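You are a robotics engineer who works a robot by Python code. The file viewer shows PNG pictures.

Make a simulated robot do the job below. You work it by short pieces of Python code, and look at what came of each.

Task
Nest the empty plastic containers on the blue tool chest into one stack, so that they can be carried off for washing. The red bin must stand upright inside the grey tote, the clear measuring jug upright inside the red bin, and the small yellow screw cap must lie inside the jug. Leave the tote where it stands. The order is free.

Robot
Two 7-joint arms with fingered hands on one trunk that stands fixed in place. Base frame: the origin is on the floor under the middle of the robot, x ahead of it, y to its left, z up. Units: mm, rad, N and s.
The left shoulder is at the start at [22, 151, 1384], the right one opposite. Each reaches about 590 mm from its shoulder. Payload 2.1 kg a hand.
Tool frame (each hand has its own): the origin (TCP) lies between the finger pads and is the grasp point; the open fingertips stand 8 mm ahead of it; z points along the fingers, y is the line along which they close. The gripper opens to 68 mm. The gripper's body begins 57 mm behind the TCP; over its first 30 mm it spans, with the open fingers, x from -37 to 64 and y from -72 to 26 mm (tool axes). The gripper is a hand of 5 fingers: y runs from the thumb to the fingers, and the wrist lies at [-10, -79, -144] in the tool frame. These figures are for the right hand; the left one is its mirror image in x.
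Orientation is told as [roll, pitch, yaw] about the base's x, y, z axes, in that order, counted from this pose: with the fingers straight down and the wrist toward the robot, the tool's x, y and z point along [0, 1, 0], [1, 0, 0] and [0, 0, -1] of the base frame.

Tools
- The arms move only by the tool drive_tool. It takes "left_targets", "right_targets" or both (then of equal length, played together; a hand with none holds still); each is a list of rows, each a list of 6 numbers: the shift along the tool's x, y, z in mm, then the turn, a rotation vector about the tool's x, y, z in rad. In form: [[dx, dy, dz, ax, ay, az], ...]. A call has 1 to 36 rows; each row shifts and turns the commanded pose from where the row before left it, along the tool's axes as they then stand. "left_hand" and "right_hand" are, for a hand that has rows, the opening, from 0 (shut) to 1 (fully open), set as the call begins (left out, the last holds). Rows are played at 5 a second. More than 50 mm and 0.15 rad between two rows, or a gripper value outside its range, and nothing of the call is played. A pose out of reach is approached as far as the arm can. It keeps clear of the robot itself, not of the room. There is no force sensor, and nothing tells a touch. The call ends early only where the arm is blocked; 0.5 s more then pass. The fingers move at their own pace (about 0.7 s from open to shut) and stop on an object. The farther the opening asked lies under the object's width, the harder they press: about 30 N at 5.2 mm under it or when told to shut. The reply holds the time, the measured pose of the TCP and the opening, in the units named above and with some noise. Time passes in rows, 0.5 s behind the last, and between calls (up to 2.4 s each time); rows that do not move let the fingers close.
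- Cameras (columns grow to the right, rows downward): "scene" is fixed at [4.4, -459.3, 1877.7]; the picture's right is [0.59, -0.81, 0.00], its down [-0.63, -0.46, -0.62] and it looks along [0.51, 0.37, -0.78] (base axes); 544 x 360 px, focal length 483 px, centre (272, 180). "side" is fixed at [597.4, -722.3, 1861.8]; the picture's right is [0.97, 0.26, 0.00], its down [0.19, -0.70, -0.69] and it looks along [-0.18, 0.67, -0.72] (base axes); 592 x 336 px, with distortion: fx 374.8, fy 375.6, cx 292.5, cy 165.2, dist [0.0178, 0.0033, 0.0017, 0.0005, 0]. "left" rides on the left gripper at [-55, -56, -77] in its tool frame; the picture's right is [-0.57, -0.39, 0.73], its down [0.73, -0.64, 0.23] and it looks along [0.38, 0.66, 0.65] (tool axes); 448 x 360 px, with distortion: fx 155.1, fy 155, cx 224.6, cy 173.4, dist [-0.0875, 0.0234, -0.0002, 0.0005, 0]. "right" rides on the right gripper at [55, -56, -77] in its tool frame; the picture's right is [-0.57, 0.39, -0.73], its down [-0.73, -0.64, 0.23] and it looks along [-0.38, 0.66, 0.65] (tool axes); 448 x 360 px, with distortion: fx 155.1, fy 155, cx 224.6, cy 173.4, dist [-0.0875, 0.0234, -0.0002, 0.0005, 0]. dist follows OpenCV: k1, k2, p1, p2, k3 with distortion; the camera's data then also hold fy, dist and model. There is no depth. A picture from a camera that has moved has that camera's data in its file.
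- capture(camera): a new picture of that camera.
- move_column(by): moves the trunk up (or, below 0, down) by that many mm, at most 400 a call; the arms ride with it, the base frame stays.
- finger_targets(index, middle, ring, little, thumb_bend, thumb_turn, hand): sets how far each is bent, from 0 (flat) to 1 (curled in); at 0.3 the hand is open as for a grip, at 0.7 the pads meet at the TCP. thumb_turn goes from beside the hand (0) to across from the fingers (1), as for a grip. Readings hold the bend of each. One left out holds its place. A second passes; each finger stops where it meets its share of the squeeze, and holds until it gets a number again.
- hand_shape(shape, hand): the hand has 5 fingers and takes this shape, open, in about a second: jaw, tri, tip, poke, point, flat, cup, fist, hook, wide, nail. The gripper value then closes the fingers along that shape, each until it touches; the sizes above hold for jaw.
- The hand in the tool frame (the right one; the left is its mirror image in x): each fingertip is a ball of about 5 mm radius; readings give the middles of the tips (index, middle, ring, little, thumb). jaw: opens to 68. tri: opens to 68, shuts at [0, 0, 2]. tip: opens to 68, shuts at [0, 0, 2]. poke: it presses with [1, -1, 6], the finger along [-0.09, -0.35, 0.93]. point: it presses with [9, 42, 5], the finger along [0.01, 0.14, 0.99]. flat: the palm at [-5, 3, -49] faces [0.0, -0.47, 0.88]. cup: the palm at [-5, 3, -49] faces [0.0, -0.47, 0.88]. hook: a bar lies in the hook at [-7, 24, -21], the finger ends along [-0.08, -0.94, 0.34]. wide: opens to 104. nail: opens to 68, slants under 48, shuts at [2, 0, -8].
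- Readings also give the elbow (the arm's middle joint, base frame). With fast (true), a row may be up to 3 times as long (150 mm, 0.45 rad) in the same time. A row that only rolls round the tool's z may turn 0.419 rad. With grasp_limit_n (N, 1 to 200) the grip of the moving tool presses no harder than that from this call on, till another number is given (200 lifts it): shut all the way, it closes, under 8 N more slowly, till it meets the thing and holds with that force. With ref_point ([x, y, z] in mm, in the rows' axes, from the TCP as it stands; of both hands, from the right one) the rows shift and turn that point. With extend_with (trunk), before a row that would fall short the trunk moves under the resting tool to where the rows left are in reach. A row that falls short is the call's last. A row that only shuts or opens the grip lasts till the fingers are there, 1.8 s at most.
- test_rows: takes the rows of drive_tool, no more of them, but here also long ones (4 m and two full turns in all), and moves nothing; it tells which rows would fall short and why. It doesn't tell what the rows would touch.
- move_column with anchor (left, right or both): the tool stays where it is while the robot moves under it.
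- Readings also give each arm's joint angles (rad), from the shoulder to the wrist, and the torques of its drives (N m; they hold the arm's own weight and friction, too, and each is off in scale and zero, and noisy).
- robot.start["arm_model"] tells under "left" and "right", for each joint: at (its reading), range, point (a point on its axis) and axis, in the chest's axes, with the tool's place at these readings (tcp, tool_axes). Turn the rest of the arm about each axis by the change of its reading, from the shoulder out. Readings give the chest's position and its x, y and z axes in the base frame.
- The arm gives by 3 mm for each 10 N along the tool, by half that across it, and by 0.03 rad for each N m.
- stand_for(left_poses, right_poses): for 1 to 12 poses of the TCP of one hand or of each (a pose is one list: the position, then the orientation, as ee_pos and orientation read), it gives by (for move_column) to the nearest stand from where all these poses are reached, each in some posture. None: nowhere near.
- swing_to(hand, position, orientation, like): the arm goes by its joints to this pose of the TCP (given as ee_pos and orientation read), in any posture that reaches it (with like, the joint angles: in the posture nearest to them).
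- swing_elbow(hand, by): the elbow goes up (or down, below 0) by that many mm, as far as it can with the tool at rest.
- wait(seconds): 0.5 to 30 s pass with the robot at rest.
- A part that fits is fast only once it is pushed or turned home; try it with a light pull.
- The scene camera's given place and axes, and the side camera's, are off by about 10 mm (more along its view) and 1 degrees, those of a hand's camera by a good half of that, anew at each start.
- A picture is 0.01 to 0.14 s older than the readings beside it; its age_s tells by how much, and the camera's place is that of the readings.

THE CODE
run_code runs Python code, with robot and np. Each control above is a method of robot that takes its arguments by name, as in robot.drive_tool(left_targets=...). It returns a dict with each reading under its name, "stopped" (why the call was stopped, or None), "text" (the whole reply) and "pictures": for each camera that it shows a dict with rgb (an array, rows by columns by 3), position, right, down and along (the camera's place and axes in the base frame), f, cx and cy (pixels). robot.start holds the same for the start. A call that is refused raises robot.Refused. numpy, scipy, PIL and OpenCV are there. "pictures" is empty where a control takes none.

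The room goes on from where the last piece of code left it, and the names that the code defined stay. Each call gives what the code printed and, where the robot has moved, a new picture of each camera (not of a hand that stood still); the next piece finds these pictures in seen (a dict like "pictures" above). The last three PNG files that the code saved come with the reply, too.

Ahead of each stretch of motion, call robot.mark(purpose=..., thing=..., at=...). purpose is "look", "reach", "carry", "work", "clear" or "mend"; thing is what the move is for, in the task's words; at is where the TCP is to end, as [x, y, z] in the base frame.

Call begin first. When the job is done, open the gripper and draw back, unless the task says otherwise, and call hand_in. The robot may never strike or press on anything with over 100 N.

Request:
begin()

```text
The code runs in /workdir/runs/start0.
time: 0.0
left_ee_pos: [377.6, -49.4, 1493.1]
left_orientation: [0.002, 0.003, 0.002]
left_opening: 67.7
left_shape: jaw
left_bend: [0.3, 0.3, 0.3, 0.3, 0.3, 0.97]
left_fingertips: [[-4.1, 37.8, 1.4], [6.9, 39.1, 3.3], [18.2, 39.6, 0.3], [27.7, 36.3, -13.0], [0.4, -38.4, 1.9]]
left_joint angles: [2.149, -0.251, -0.925, 0.576, 0.951, -1.845, 0.714]
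left_joint torques: [5.39, 1.46, 0.5, 0.9, -0.15, 0.15, 0.07]
left_elbow: [188.3, 75.8, 1508.2]
right_ee_pos: [234.3, -321.8, 1341.4]
right_orientation: [0.003, 0.002, 0.001]
right_opening: 67.4
right_shape: jaw
right_bend: [0.3, 0.3, 0.3, 0.3, 0.3, 0.97]
right_fingertips: [[4.4, 38.3, 2.6], [-6.9, 38.8, 3.2], [-17.9, 39.5, 0.1], [-28.2, 37.2, -13.0], [0.1, -39.1, 0.9]]
right_joint angles: [0.813, 2.238, -0.668, 2.164, 1.983, -0.876, 0.155]
right_joint torques: [0.34, 2.8, 1.98, -0.9, -0.01, 0.2, 0.01]
right_elbow: [-51.5, -329.9, 1485.2]
trunk travel left (down, up): [-623.0, 280.0]
chest position: [5.9, -3.3, 1383.8]
chest axes: [[0.9999, 0.0004, -0.0137], [-0.0004, 1.0, 0.0023], [0.0137, -0.0023, 0.9999]]
at 0 s; pictures: scene, right, left, side
```

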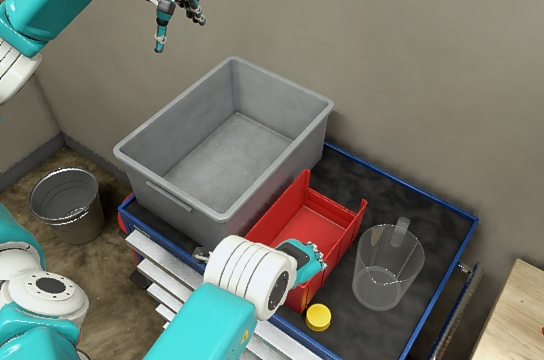

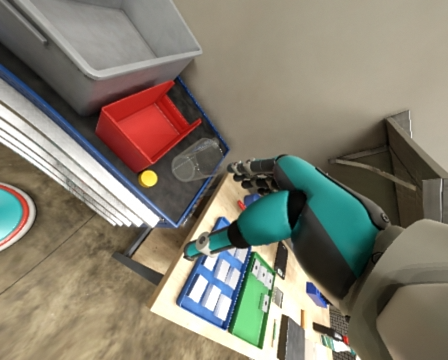

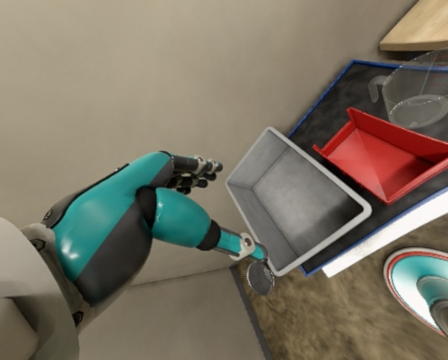

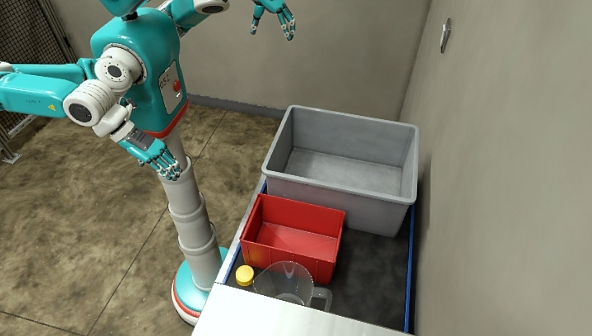

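```python
from PIL import Image
import json, cv2
st=robot.start
print(st.keys())
for k,v in st['pictures'].items():
    print(k,{a:b for a,b in v.items() if a!='rgb'})
print(json.dumps(st['arm_model'],default=lambda x:np.asarray(x).tolist()))
def big(p,name,box=None,s=3):
    im=Image.fromarray(np.asarray(p['rgb'],dtype=np.uint8))
    if box: im=im.crop(box)
    im=im.resize((im.width*s,im.height*s),Image.BICUBIC); im.save(name); return im
P0=st['pictures']
big(P0['scene'],'a.png',(90,30,510,360),3)
big(P0['side'],'b.png',(180,80,440,336),5)
big(P0['right'],'c.png',(0,0,260,260),5)
```

```text
dict_keys(['stopped', 'text', 'time', 'left_ee_pos', 'left_orientation', 'left_opening', 'left_shape', 'left_bend', 'left_fingertips', 'left_joint angles', 'left_joint torques', 'left_elbow', 'right_ee_pos', 'right_orientation', 'right_opening', 'right_shape', 'right_bend', 'right_fingertips', 'right_joint angles', 'right_joint torques', 'right_elbow', 'trunk travel left (down, up)', 'chest position', 'chest axes', 'pictures', 'arm_model'])
scene {'position': array([   4.4, -459.3, 1877.7]), 'right': array([ 0.5858, -0.8104,  0.    ]), 'down': array([-0.6334, -0.4579, -0.6238]), 'along': array([ 0.5055,  0.3654, -0.7816]), 'f': 482.7, 'cx': 272.0, 'cy': 180.0, 'age_s': 0.083}
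right {'position': array([ 178.2, -268. , 1418.6]), 'right': array([ 0.3897, -0.5685,  0.7246]), 'down': array([-0.6389, -0.7335, -0.2317]), 'along': array([ 0.6633, -0.3726, -0.649 ]), 'f': 155.1, 'cx': 224.6, 'cy': 173.4, 'fy': 155.0, 'dist': array([-0.0875,  0.0234, -0.0002,  0.0005,  0.    ]), 'model': 'radial', 'age_s': 0.049}
left {'position': array([ 322.6, -105.9, 1571. ]), 'right': array([-0.3864, -0.5666, -0.7278]), 'down': array([-0.642 ,  0.7318, -0.2288]), 'along': array([ 0.6623,  0.3787, -0.6465]), 'f': 155.1, 'cx': 224.6, 'cy': 173.4, 'fy': 155.0, 'dist': array([-0.0875,  0.0234, -0.0002,  0.0005,  0.    ]), 'model': 'radial', 'age_s': 0.039}
side {'position': array([ 597.4, -722.3, 1861.8]), 'right': array([0.9665, 0.2565, 0.    ]), 'down': array([ 0.1858, -0.7004, -0.6892]), 'along': array([-0.1768,  0.6661, -0.7246]), 'f': 374.8, 'cx': 292.5, 'cy': 165.2, 'fy': 375.6, 'dist': array([0.0178, 0.0033, 0.0017, 0.0005, 0.    ]), 'model': 'radial', 'age_s': 0.046}
{"left": {"at": [2.14867, -0.2515, -0.9252, 0.57596, 0.9519, -1.84446, 0.71436], "range": [[-1.15192, 2.96706], [-0.40143, 2.56563], [-2.56563, 2.56563], [0.03491, 2.51327], [-2.86234, 2.86234], [-2.00713, 2.00713], [-3.00197, 3.00197]], "point": [[16.4, 94.9, 0.0], [16.4, 154.1, -0.1], [69.4, 137.8, 34.7], [180.7, 80.4, 126.0], [228.8, 52.8, 167.7], [284.8, -33.3, 258.4], [318.6, -33.4, 214.9]], "axis": [[0.0, -1.0, 0.0023], [-0.5485, 0.002, 0.8362], [-0.8099, 0.2476, -0.5318], [0.3129, -0.5845, -0.7486], [-0.4089, 0.6285, -0.6616], [-0.5168, -0.757, -0.3998], [-0.6136, 0.0019, 0.7896]], "slides": [false, false, false, false, false, false, false], "tcp": [366.2, -43.6, 115.7], "tool_axes": [[-0.0007, 1.0, -0.0029], [0.9999, 0.0008, 0.0149], [0.0149, -0.0029, -0.9999]]}, "right": {"at": [0.81297, 2.23821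, -0.66794, 2.16386, 1.982, -0.87616, 0.15603], "range": [[-1.15192, 2.96706], [-0.40143, 2.56563], [-2.56563, 2.56563], [0.03491, 2.51327], [-2.86234, 2.86234], [-2.00713, 2.00713], [-3.00197, 3.00197]], "point": [[16.4, -88.5, 0.4], [16.4, -147.6, 0.6], [-13.2, -199.0, 28.5], [-59.4, -328.7, 99.7], [7.7, -342.8, 109.4], [143.7, -326.2, 104.0], [177.4, -326.2, 60.5]], "axis": [[0.0, -1.0, 0.0023], [-0.6854, -0.0017, -0.7281], [-0.4507, -0.7845, 0.426], [-0.0244, 0.4879, 0.8726], [0.9919, 0.121, -0.0399], [0.1244, -0.9874, 0.0975], [0.6136, -0.0007, -0.7896]], "slides": [false, false, false, false, false, false, false], "tcp": [225.0, -316.5, -38.7], "tool_axes": [[-0.0018, 1.0, -0.0022], [0.9999, 0.0018, 0.0149], [0.0149, -0.0022, -0.9999]]}}
at 0 s; pictures: a.png, b.png, c.png
```

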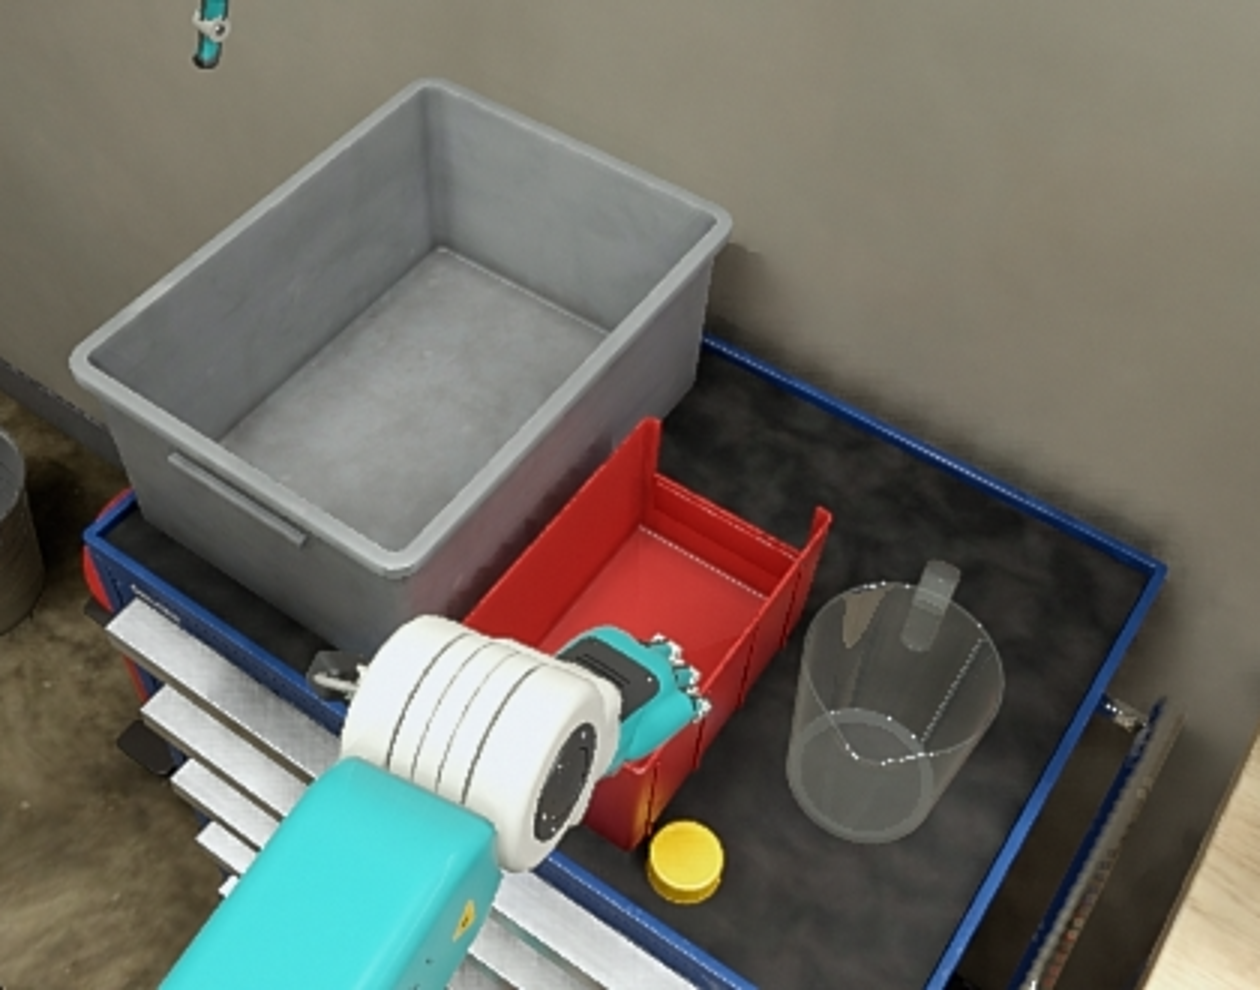

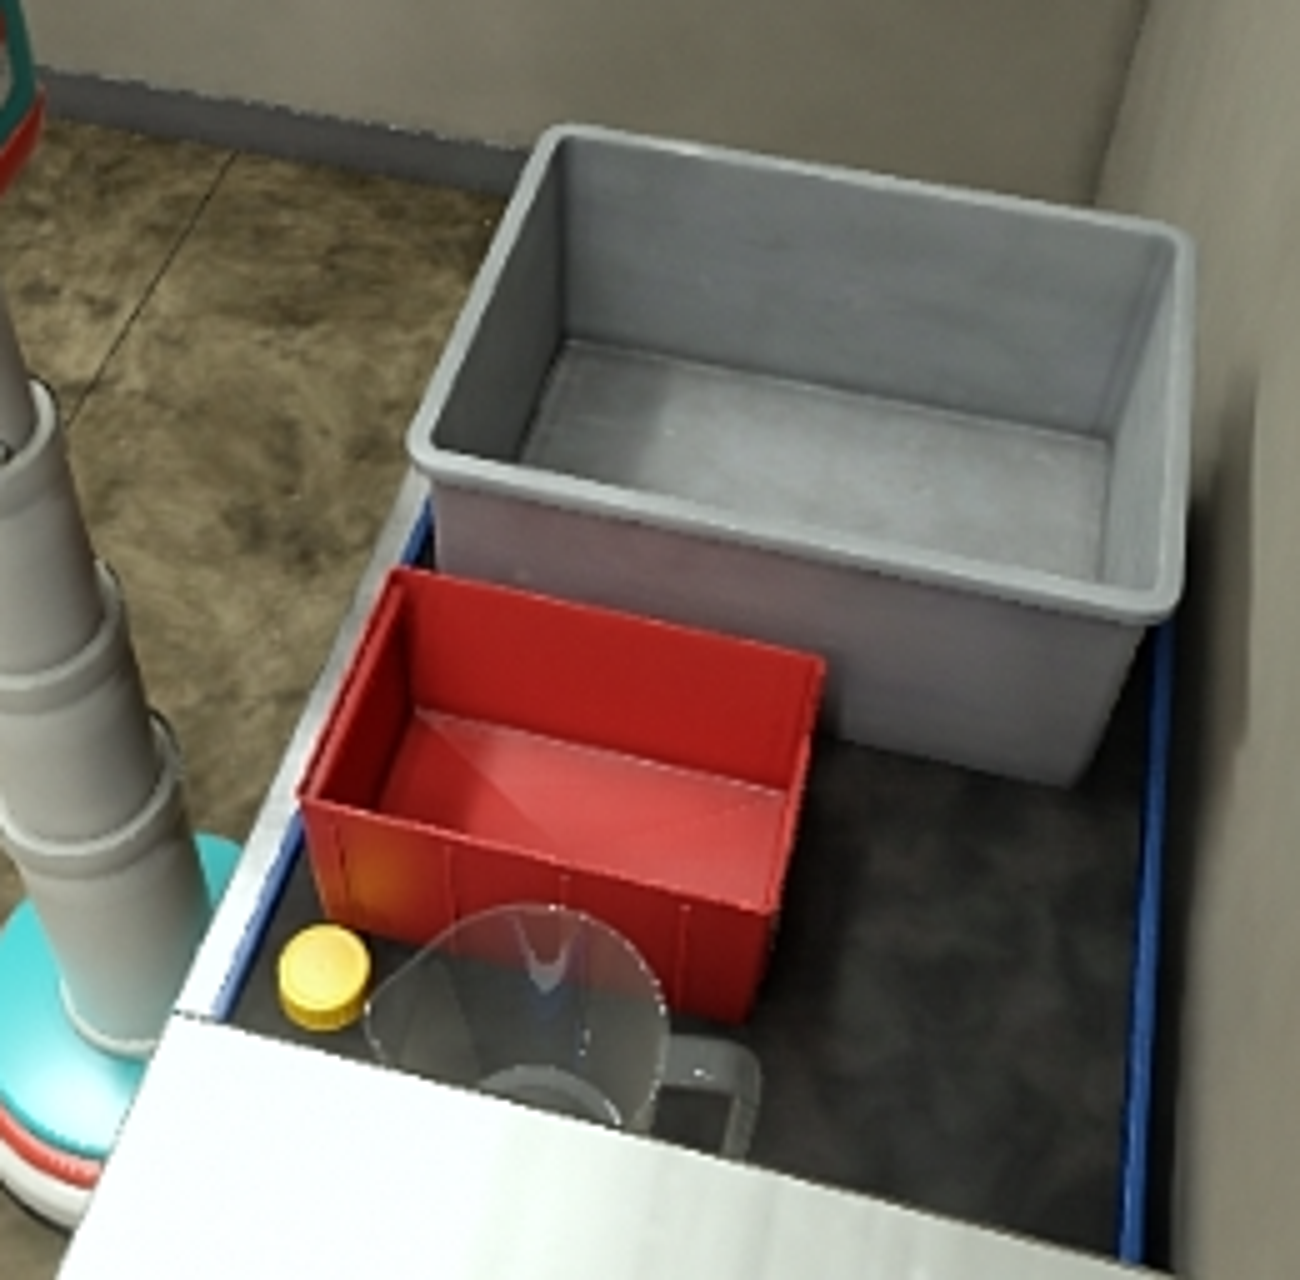

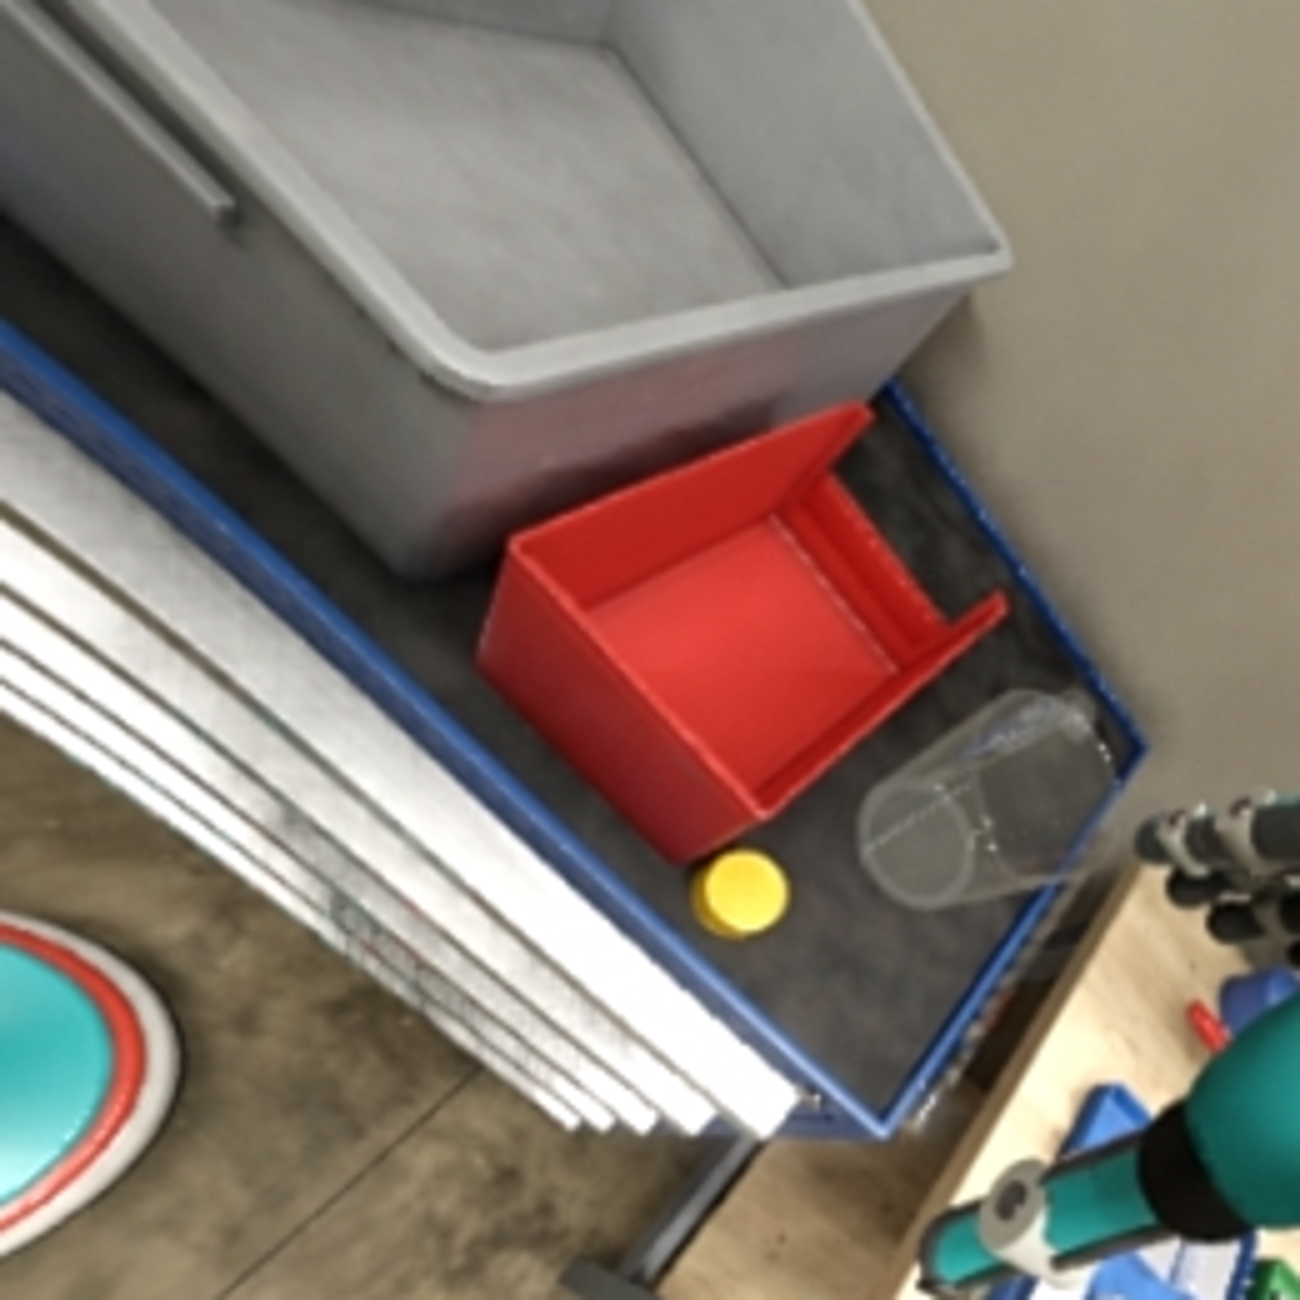

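```python
big(P0['left'],'a.png',(208,40,448,290),5)
big(P0['scene'],'b.png',(260,150,460,350),6)
big(P0['side'],'c.png',None,2)
```

```text
at 0 s; pictures: a.png, b.png, c.png
```

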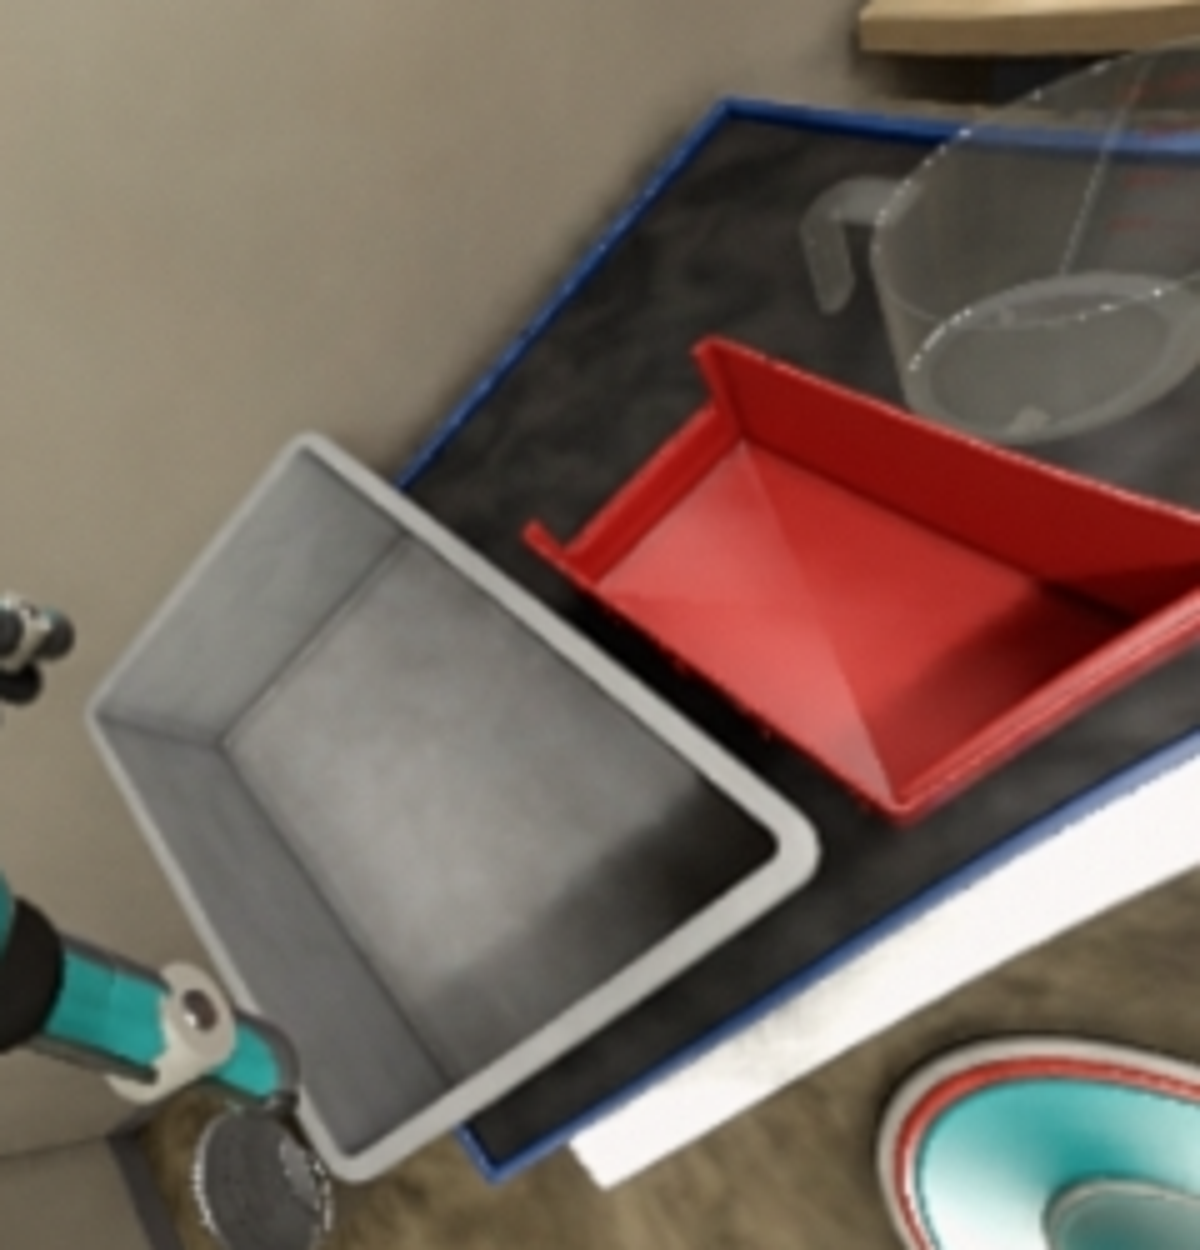

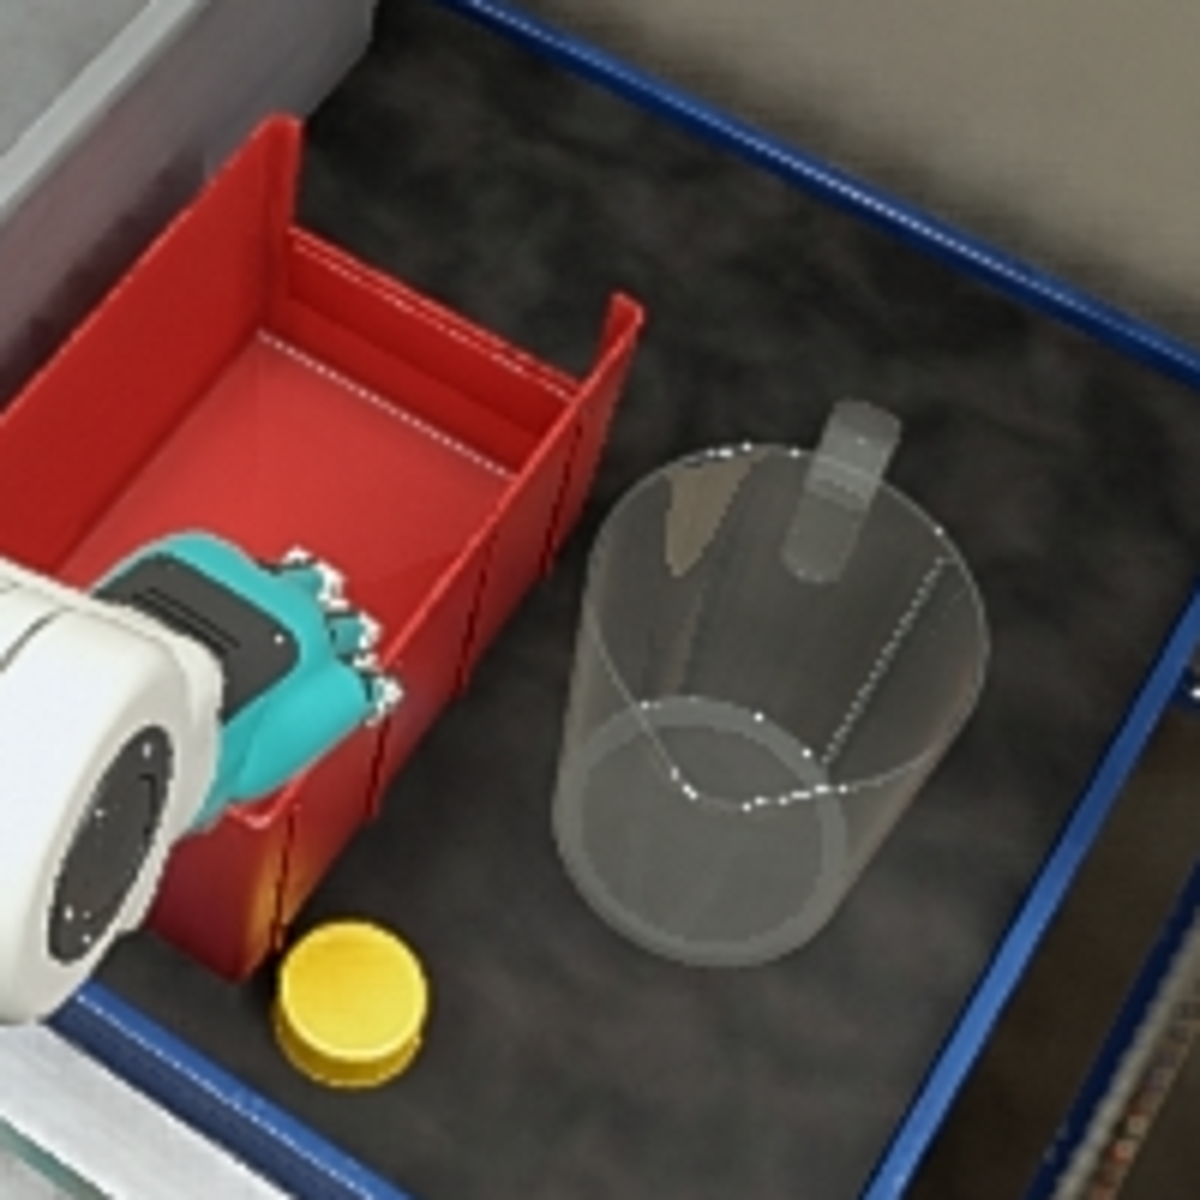

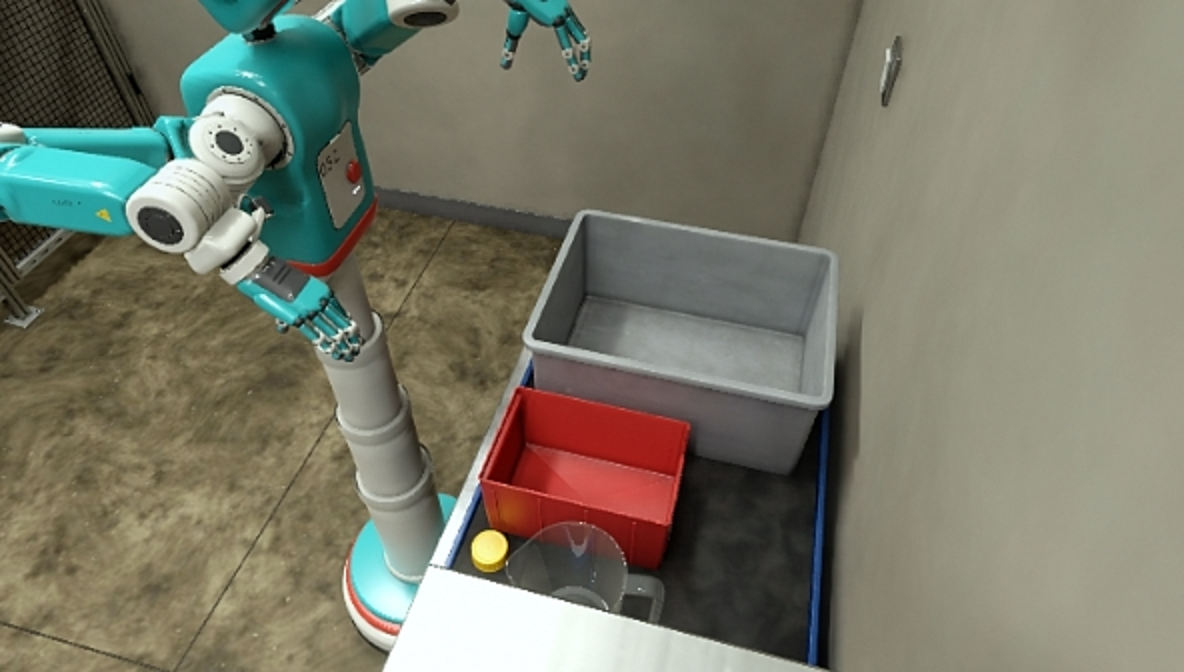

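```python
from scipy.spatial.transform import Rotation as Rot
from scipy.optimize import least_squares
np.set_printoptions(precision=1,suppress=True,linewidth=150)
def camR(p): 
    R=np.array([p['right'],p['down'],p['along']],float); u,s,vt=np.linalg.svd(R); return u@vt
def proj(p,X,corr=None):
    X=np.atleast_2d(np.asarray(X,float)); R=camR(p); c=np.array(p['position'],float)
    Y=(X-c)@R.T
    if corr is not None:
        Y=Rot.from_rotvec(corr[3:6]).apply(Y-corr[:3])
    x=Y[:,0]/Y[:,2]; y=Y[:,1]/Y[:,2]
    if 'dist' in p:
        k1,k2,p1,p2,k3=p['dist']; r2=x*x+y*y; g=1+k1*r2+k2*r2**2+k3*r2**3
        x,y=x*g+2*p1*x*y+p2*(r2+2*x*x), y*g+p1*(r2+2*y*y)+2*p2*x*y
    return np.c_[p['f']*x+p['cx'],p.get('fy',p['f'])*y+p['cy']]
def ray(p,uv,corr=None):
    K=np.array([[p['f'],0,p['cx']],[0,p.get('fy',p['f']),p['cy']],[0,0,1.]])
    d=np.array(p.get('dist',np.zeros(5)),float)
    xy=cv2.undistortPointsIter(np.array([[uv]],float),K,d,None,None,(3,100,1e-9))[0,0]
    v=np.array([xy[0],xy[1],1.]); o=np.zeros(3)
    if corr is not None:
        v=Rot.from_rotvec(corr[3:6]).inv().apply(v); o=np.array(corr[:3])
    R=camR(p); v=R.T@v
    return np.array(p['position'])+R.T@o, v/np.linalg.norm(v)
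def tri(rays):
    A=np.zeros((3,3));b=np.zeros(3)
    for o,v in rays:
        M=np.eye(3)-np.outer(v,v);A+=M;b+=M@o
    return np.linalg.solve(A,b)
def atz(p,uv,z,corr=None):
    o,v=ray(p,uv,corr); return o+v*(z-o[2])/v[2]
def U(box,s,d): return {k:np.array(box[:2])+np.array(v)/s for k,v in d.items()}
obs={}
obs['scene']=U((90,30),3,dict(tNL=(88,360),tFL=(428,90),tFR=(716,222),tNR=(398,553),fFL=(441,247),bFL=(652,420),bFR=(828,513),bNR=(636,768),bNRb=(630,848),cap=(686,856),cFR=(1163,568),cNL=(85,537),bfFL=(641,526)))
obs['side']=U((180,80),5,dict(tNL=(567,140),tFL=(1172,240),tFR=(1160,595),tNR=(432,440),fNL=(567,340),fFL=(1112,437),bNL=(395,572),bFL=(822,660),bFR=(772,910),bNR=(303,797),cap=(324,968),bfNL=(413,708)))
obs['right']=U((0,0),5,dict(tNR=(485,352),tFR=(995,248),fFL=(610,45),bNL=(515,540),bFL=(866,405),bFR=(1003,598),bNR=(762,817),bNRb=(682,862),cap=(746,890),cFR=(1145,747),bfFL=(772,514)))
obs['left']=U((208,40),5,dict(tFR=(308,447),tFL=(98,712),tNL=(348,1155),tNR=(778,845),fFL=(222,745),bFL=(530,530),bFR=(710,342),bNL=(900,815),cFR=(725,103),cNL=(497,1178)))
names=sorted({k for c in obs for k in obs[c] if sum(k in obs[d] for d in obs)>1})
X0={k:tri([ray(P0[c],obs[c][k]) for c in obs if k in obs[c]]) for k in names}
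cams=list(obs)
def res(x):
    r=[]
    for i,c in enumerate(cams):
        co=x[6*i:6*i+6]; s=1 if c in('scene','side') else .55
        r+=list(co[:3]/(np.array([6,6,10])*s))+list(co[3:]/(0.011*s))
        for j,k in enumerate(names):
            if k in obs[c]: r+=list((proj(P0[c],x[24+3*j:27+3*j],co)[0]-obs[c][k])/0.7)
    return np.array(r)
sol=least_squares(res,np.r_[np.zeros(24),np.concatenate([X0[k] for k in names])],loss='soft_l1',x_scale='jac')
C={c:sol.x[6*i:6*i+6] for i,c in enumerate(cams)}
X={k:sol.x[24+3*j:27+3*j] for j,k in enumerate(names)}
for c in C: print(c,C[c][:3],np.degrees(C[c][3:]))
for k in names: print(k,X0[k],X[k],[np.round(np.linalg.norm(proj(P0[c],X[k],C[c])[0]-obs[c][k]),1) for c in obs if k in obs[c]])
```

```text
scene [ 4.6  7.3 10.8] [-0.  -0.3 -0. ]
side [3.1 2.7 2.3] [ 0.4  0.1 -0.2]
right [ -1.6  -0.5 -11.5] [ 0.7 -0.4  0.2]
left [-1.4 -1.1 -4.2] [ 0.2  0.5 -0. ]
bFL [ 575.5 -144.6 1096.5] [ 581.7 -146.1 1085.8] [np.float64(0.4), np.float64(0.3), np.float64(0.1), np.float64(0.4)]
bFR [ 577.4 -281.  1091.5] [ 582.9 -285.5 1083. ] [np.float64(0.4), np.float64(0.6), np.float64(0.9), np.float64(0.1)]
bNL [ 352.5 -143.8 1095.5] [ 353.3 -141.3 1082.8] [np.float64(0.6), np.float64(0.6), np.float64(0.4)]
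bNR [ 350.7 -281.3 1092.9] [ 353.7 -284.2 1082. ] [np.float64(0.6), np.float64(0.2), np.float64(1.7)]
bNRb [ 343.8 -282.  1004. ] [ 356.3 -284.6  965.2] [np.float64(0.0), np.float64(0.1)]
bfFL [ 556.  -149.9  995.7] [ 581.9 -145.3  956.6] [np.float64(0.2), np.float64(0.3)]
cFR [ 761.3 -477.8  976. ] [ 775.1 -487.1  961.7] [np.float64(0.2), np.float64(0.5), np.float64(0.1)]
cNL [314.5 177.2 987.7] [319.7 182.8 970.4] [np.float64(0.4), np.float64(0.6)]
cap [ 364.6 -313.9  990.9] [ 366.5 -319.   980.1] [np.float64(0.4), np.float64(0.4), np.float64(0.5)]
fFL [720.9 164.2 979. ] [730.5 168.4 964.2] [np.float64(0.8), np.float64(0.3), np.float64(0.8), np.float64(0.4)]
tFL [ 722.5  167.8 1144.1] [ 730.9  169.1 1133. ] [np.float64(0.1), np.float64(0.1), np.float64(0.1)]
tFR [ 727.5  -98.6 1140.4] [ 735.1  -99.8 1132. ] [np.float64(0.0), np.float64(0.3), np.float64(0.3), np.float64(0.7)]
tNL [ 361.5  170.7 1145.2] [ 365.6  172.5 1133.4] [np.float64(0.4), np.float64(0.5), np.float64(0.2)]
tNR [ 361.5 -100.6 1151. ] [ 364.9 -100.2 1138.2] [np.float64(0.6), np.float64(1.4), np.float64(0.9), np.float64(0.8)]
at 0 s; pictures: none, as the robot has not moved
```

```python
def circ(c,r,n=360):
    t=np.linspace(0,2*np.pi,n); return np.c_[c[0]+r*np.cos(t),c[1]+r*np.sin(t),np.full(n,c[2])]
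def fitc(data,x0,fixz=None):
    def f(x):
        r=[]
        z=fixz if fixz is not None else x[2]
        for p,co,pts in data:
            q=proj(p,circ([x[0],x[1],z],x[3],1440),co)
            for u in pts: r.append(np.min(np.linalg.norm(q-u,axis=1)))
        r.append((x[2]-x0[2])*1e-3)
        return np.array(r)
    s=least_squares(f,x0,diff_step=1e-3,loss='soft_l1'); return s.x,s.fun
def V(box,s,l): return np.array(box[:2])+np.array(l,float)/s
rim=[(P0['scene'],C['scene'],V((260,150),6,[(588,585),(620,505),(755,445),(880,478),(940,532),(989,650),(950,735)])),
(P0['side'],C['side'],V((180,80),5,[(540,903),(610,925),(668,1020),(655,1085),(470,918)])),
(P0['right'],C['right'],V((0,0),5,[(1025,690),(1108,757)])),
(P0['left'],C['left'],V((208,40),5,[(873,250),(950,320),(1000,322),(960,135),(1040,95),(1120,58),(890,200)]))]
print(fitc(rim,[470,-390,1100,58]))
base=[(P0['scene'],C['scene'],V((260,150),6,[(553,820),(720,967),(846,850),(700,697),(600,915),(810,930)])),
(P0['side'],C['side'],V((180,80),5,[(540,1065),(600,1085)])),
(P0['right'],C['right'],V((0,0),5,[(857,835),(925,908),(905,783),(977,850)])),
(P0['left'],C['left'],V((208,40),5,[(908,375),(1020,442),(1120,272),(1150,410)]))]
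print(fitc(base,[470,-390,960,48]))
cap=[(P0['scene'],C['scene'],V((260,150),6,[(279,990),(352,921),(428,995),(355,1060)])),
(P0['side'],C['side'],V((180,80),5,[(279,970),(325,924),(370,965),(325,1010)])),
(P0['right'],C['right'],V((0,0),5,[(704,888),(745,850),(789,890),(748,931)]))]
print(fitc(cap,[366,-319,980,22]))
print('spout',tri([ray(P0['scene'],V((260,150),6,(705,800)),C['scene']),ray(P0['side'],V((180,80),5,(366,1015)),C['side'])]))
print('handle top outer',tri([ray(P0['scene'],V((260,150),6,(868,412)),C['scene']),ray(P0['side'],V((180,80),5,(752,1062)),C['side']),ray(P0['left'],V((208,40),5,(825,205)),C['left'])]))
print('handle low end',tri([ray(P0['scene'],V((260,150),6,(812,568)),C['scene']),ray(P0['left'],V((208,40),5,(833,305)),C['left'])]))
# fingertips as a check of the fixed cameras
R0=np.array([[0,1,0],[1,0,0],[0,0,-1.]]).T
def RT(o): return Rot.from_euler('xyz',o).as_matrix()@R0
def tips(r,h): return np.array(r[h+'_ee_pos'])+np.array(r[h+'_fingertips'])@RT(r[h+'_orientation']).T
from PIL import ImageDraw
def overlay(p,co,name,box,s,pts=(),lines=()):
    im=big(p,name,box,s); d=ImageDraw.Draw(im); b=np.array(box[:2]) if box else np.zeros(2)
    for L in lines:
        q=(proj(p,L,co)-b)*s; d.line([tuple(a) for a in q],fill=(0,255,0),width=1)
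    if len(pts):
        for q in (proj(p,pts,co)-b)*s: d.ellipse([q[0]-3,q[1]-3,q[0]+3,q[1]+3],outline=(255,0,255),width=2)
    im.save(name)
T=np.r_[tips(st,'left'),tips(st,'right')]
overlay(P0['side'],C['side'],'a.png',(90,0,320,200),5,T)
overlay(P0['scene'],C['scene'],'b.png',(120,0,240,80),8,T)
overlay(P0['right'],C['right'],'c.png',(160,120,400,300),5,T[5:])
```

```text
(array([ 493.8, -381.4, 1106.3,   58.9]), array([0.1, 0.4, 0.2, 0. , 0.4, 0.6, 0.1, 0.4, 0.5, 0.1, 1. , 0. , 0.4, 0.8, 1.1, 0.1, 0.7, 0.5, 0.7, 0.1, 1.1, 0. ]))
(array([ 492.2, -380.7,  963.1,   49.6]), array([0.2, 0.3, 0.1, 0.1, 0.2, 0.3, 0. , 0.8, 0.4, 0.2, 1.8, 0. , 0.5, 0.8, 0.1, 0.4, 0. ]))
(array([ 366.6, -319.2,  982.1,   23.5]), array([0.3, 0.1, 0.5, 0.2, 0.6, 0.3, 0.1, 0.4, 0.8, 0.3, 0. , 0.5, 0. ]))
spout [ 424.4 -391.2 1104.9]
handle top outer [ 585.7 -365.9 1090.8]
handle low end [ 591.5 -368.3  984.2]
at 0 s; pictures: a.png, b.png, c.png
```

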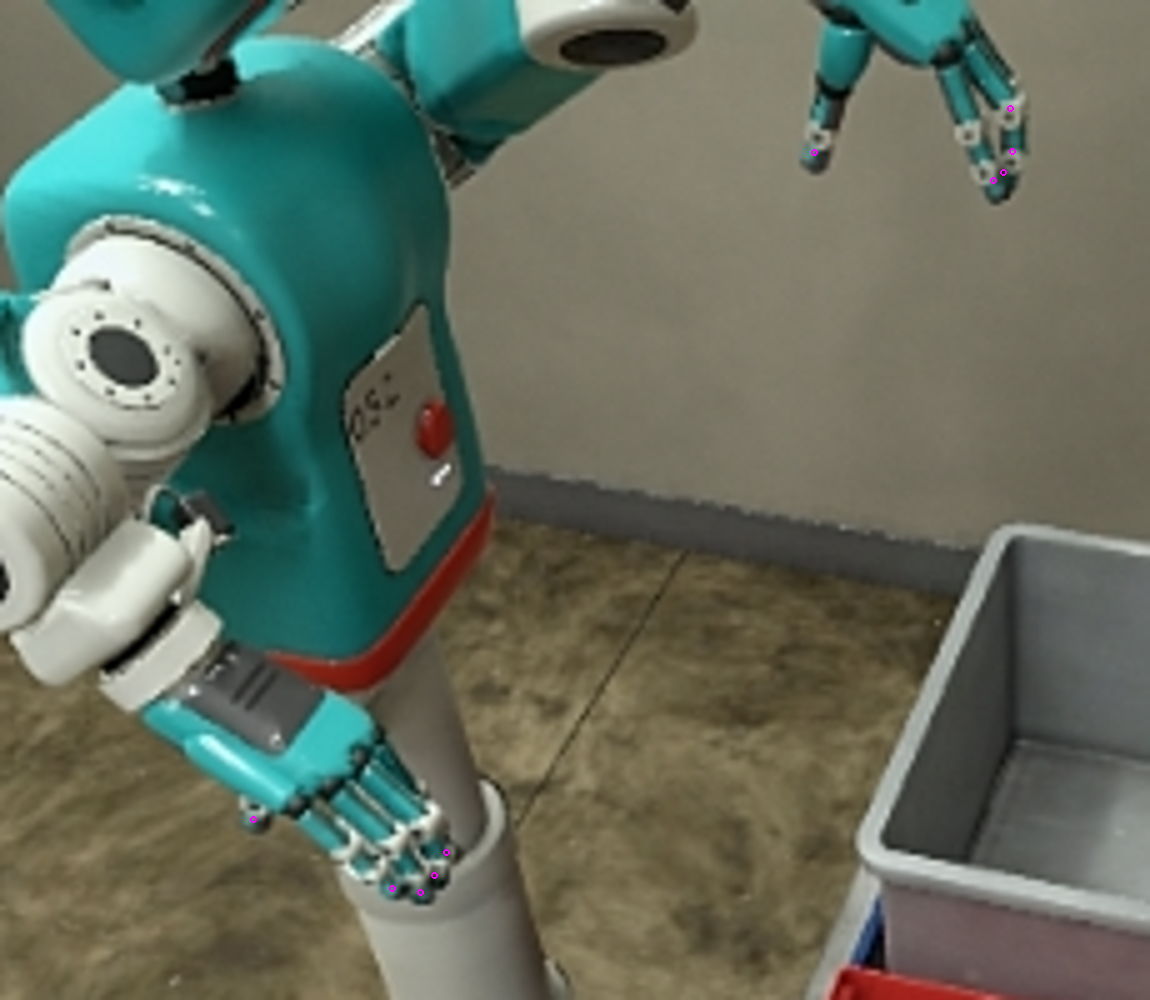

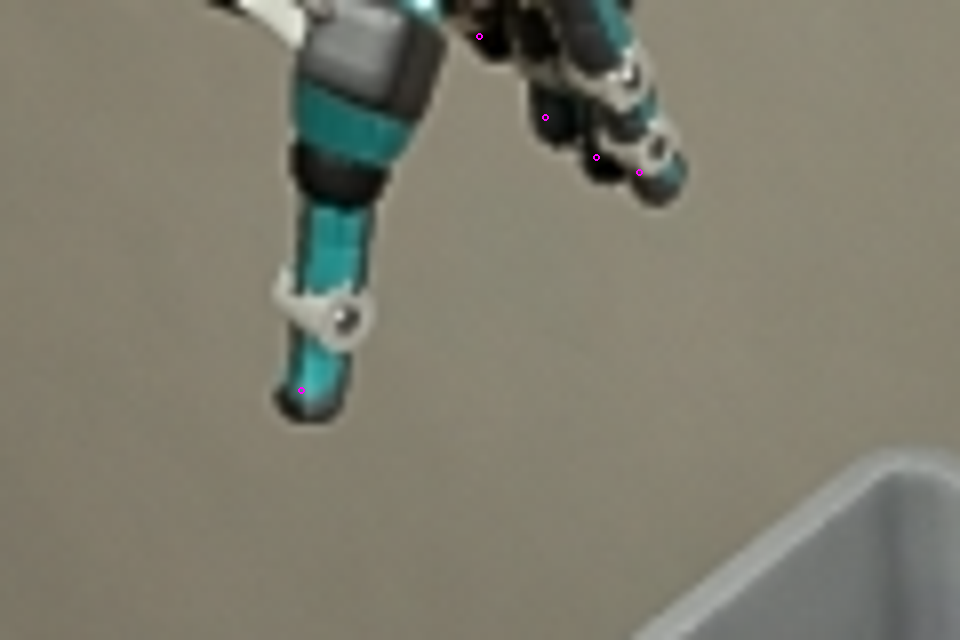

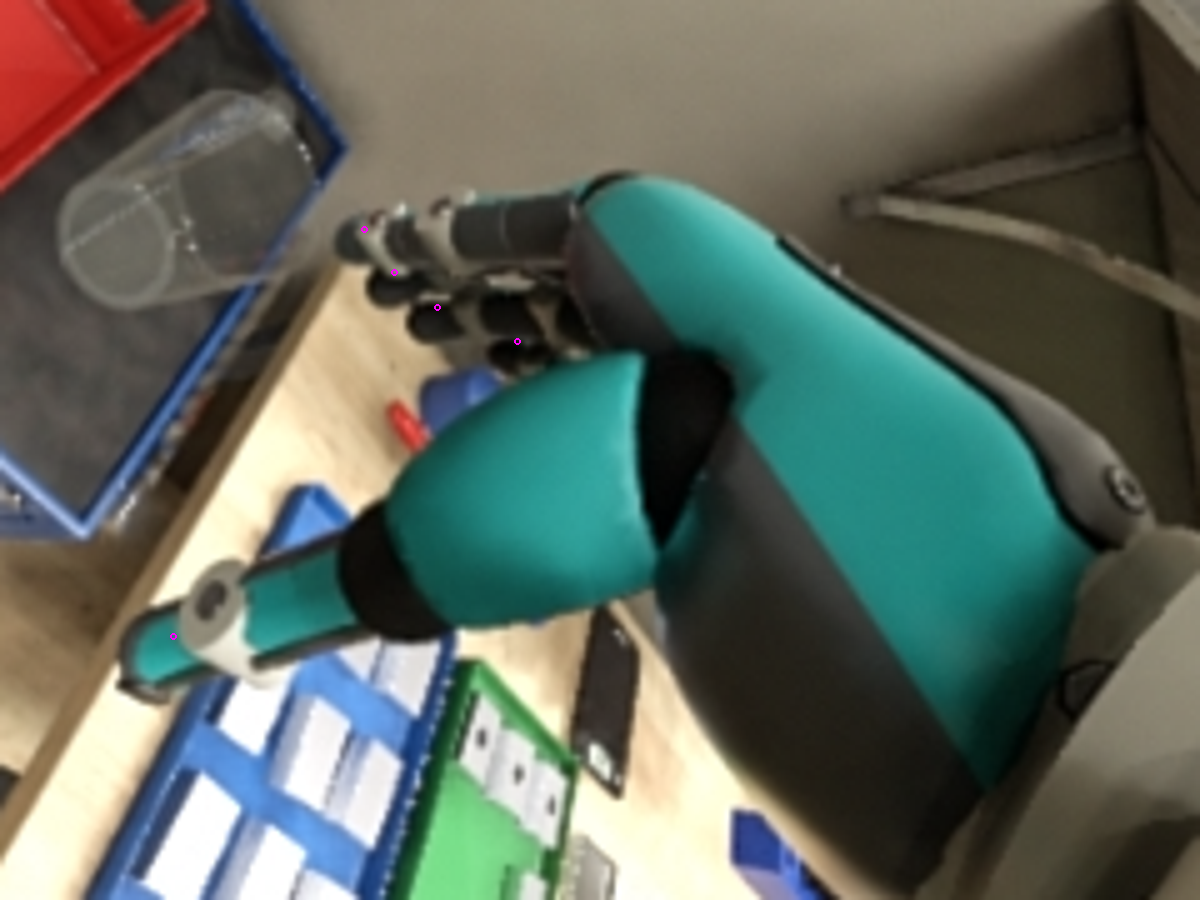

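```python
TL,TR=tips(st,'left'),tips(st,'right')
known={'right':[(TR[4],V((160,120),5,(150,662))),(TR[0],V((160,120),5,(356,240))),(TR[1],V((160,120),5,(390,288))),(TR[2],V((160,120),5,(430,322)))],
'scene':[(TL[4],V((120,0),8,(311,398))),(TL[0],V((120,0),8,(657,181))),(TL[1],V((120,0),8,(604,160)))],
'side':[(TL[4],V((90,0),5,(814,158))),(TL[0],V((90,0),5,(998,190))),(TR[4],V((90,0),5,(256,820))),(TR[1],V((90,0),5,(423,892))),(TR[2],V((90,0),5,(394,890)))],
'left':[]}
known['side']=known['side'][:3]
def res2(x):
    r=list(res(x))
    for i,c in enumerate(cams):
        for Xk,u in known[c]: r+=list((proj(P0[c],Xk,x[6*i:6*i+6])[0]-u)/(1.5 if c=='right' else 0.8))
    g=lambda k:x[24+3*names.index(k):27+3*names.index(k)]
    for grp in (['tNL','tFL','tFR','tNR'],['bFL','bFR','bNL','bNR'],['cFR','cNL']):
        z=np.array([g(k)[2] for k in grp]); r+=list((z-z.mean())/1.5)
    return np.array(r)
sol=least_squares(res2,sol.x,loss='soft_l1',x_scale='jac')
C={c:sol.x[6*i:6*i+6] for i,c in enumerate(cams)}
X={k:sol.x[24+3*j:27+3*j] for j,k in enumerate(names)}
for c in C: print(c,C[c][:3],np.degrees(C[c][3:]))
for k in names: print(k,X[k],[float(np.round(np.linalg.norm(proj(P0[c],X[k],C[c])[0]-obs[c][k]),1)) for c in obs if k in obs[c]])
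def recor(d): return [(p,C[[c for c in cams if P0[c] is p][0]],pts) for p,co,pts in d]
print(fitc(recor(rim),[490,-380,1100,58])[0]);print(fitc(recor(base),[490,-380,960,48])[0]);print(fitc(recor(cap),[366,-319,980,22])[0])
big(P0['right'],'a.png',None,3)
big(P0['left'],'b.png',None,3)
```

```text
scene [ 4.   7.8 10.7] [-0.2 -0.3  0.3]
side [2.7 0.8 0.4] [ 0.4 -0.   0.1]
right [ 0.2 -2.  -9.5] [ 0.4 -0.3  0.4]
left [-2.1 -0.8 -5.2] [0.2 0.7 0.1]
bFL [ 583.5 -144.  1086.5] [0.2, 0.7, 0.1, 0.5]
bFR [ 584.3 -283.7 1085.6] [0.5, 0.8, 1.0, 0.0]
bNL [ 354.9 -141.  1085.6] [0.7, 0.4, 0.7]
bNR [ 355.  -283.9 1085.5] [0.7, 0.5, 1.4]
bNRb [ 358.7 -283.8  967.2] [0.2, 0.3]
bfFL [ 584.5 -143.2  957.7] [0.2, 0.3]
cFR [ 777.4 -484.2  965.5] [0.2, 0.6, 0.0]
cNL [321.6 187.1 965.8] [0.4, 0.6]
cap [ 368.6 -318.2  982.5] [0.3, 0.2, 0.3]
fFL [731.4 171.4 966.2] [0.9, 0.4, 0.6, 0.3]
tFL [ 730.9  171.5 1136. ] [0.1, 0.1, 0.2]
tFR [ 735.5  -97.9 1135.5] [0.1, 0.5, 0.6, 0.7]
tNL [ 365.3  172.7 1135.8] [0.2, 0.4, 0.0]
tNR [ 366.6  -98.5 1136.9] [0.4, 2.2, 1.9, 0.4]
[ 495.9 -379.8 1108.2   58.9]
[ 495.  -379.2  964.7   49.5]
[ 368.8 -318.4  984.5   23.5]
at 0 s; pictures: a.png, b.png
```

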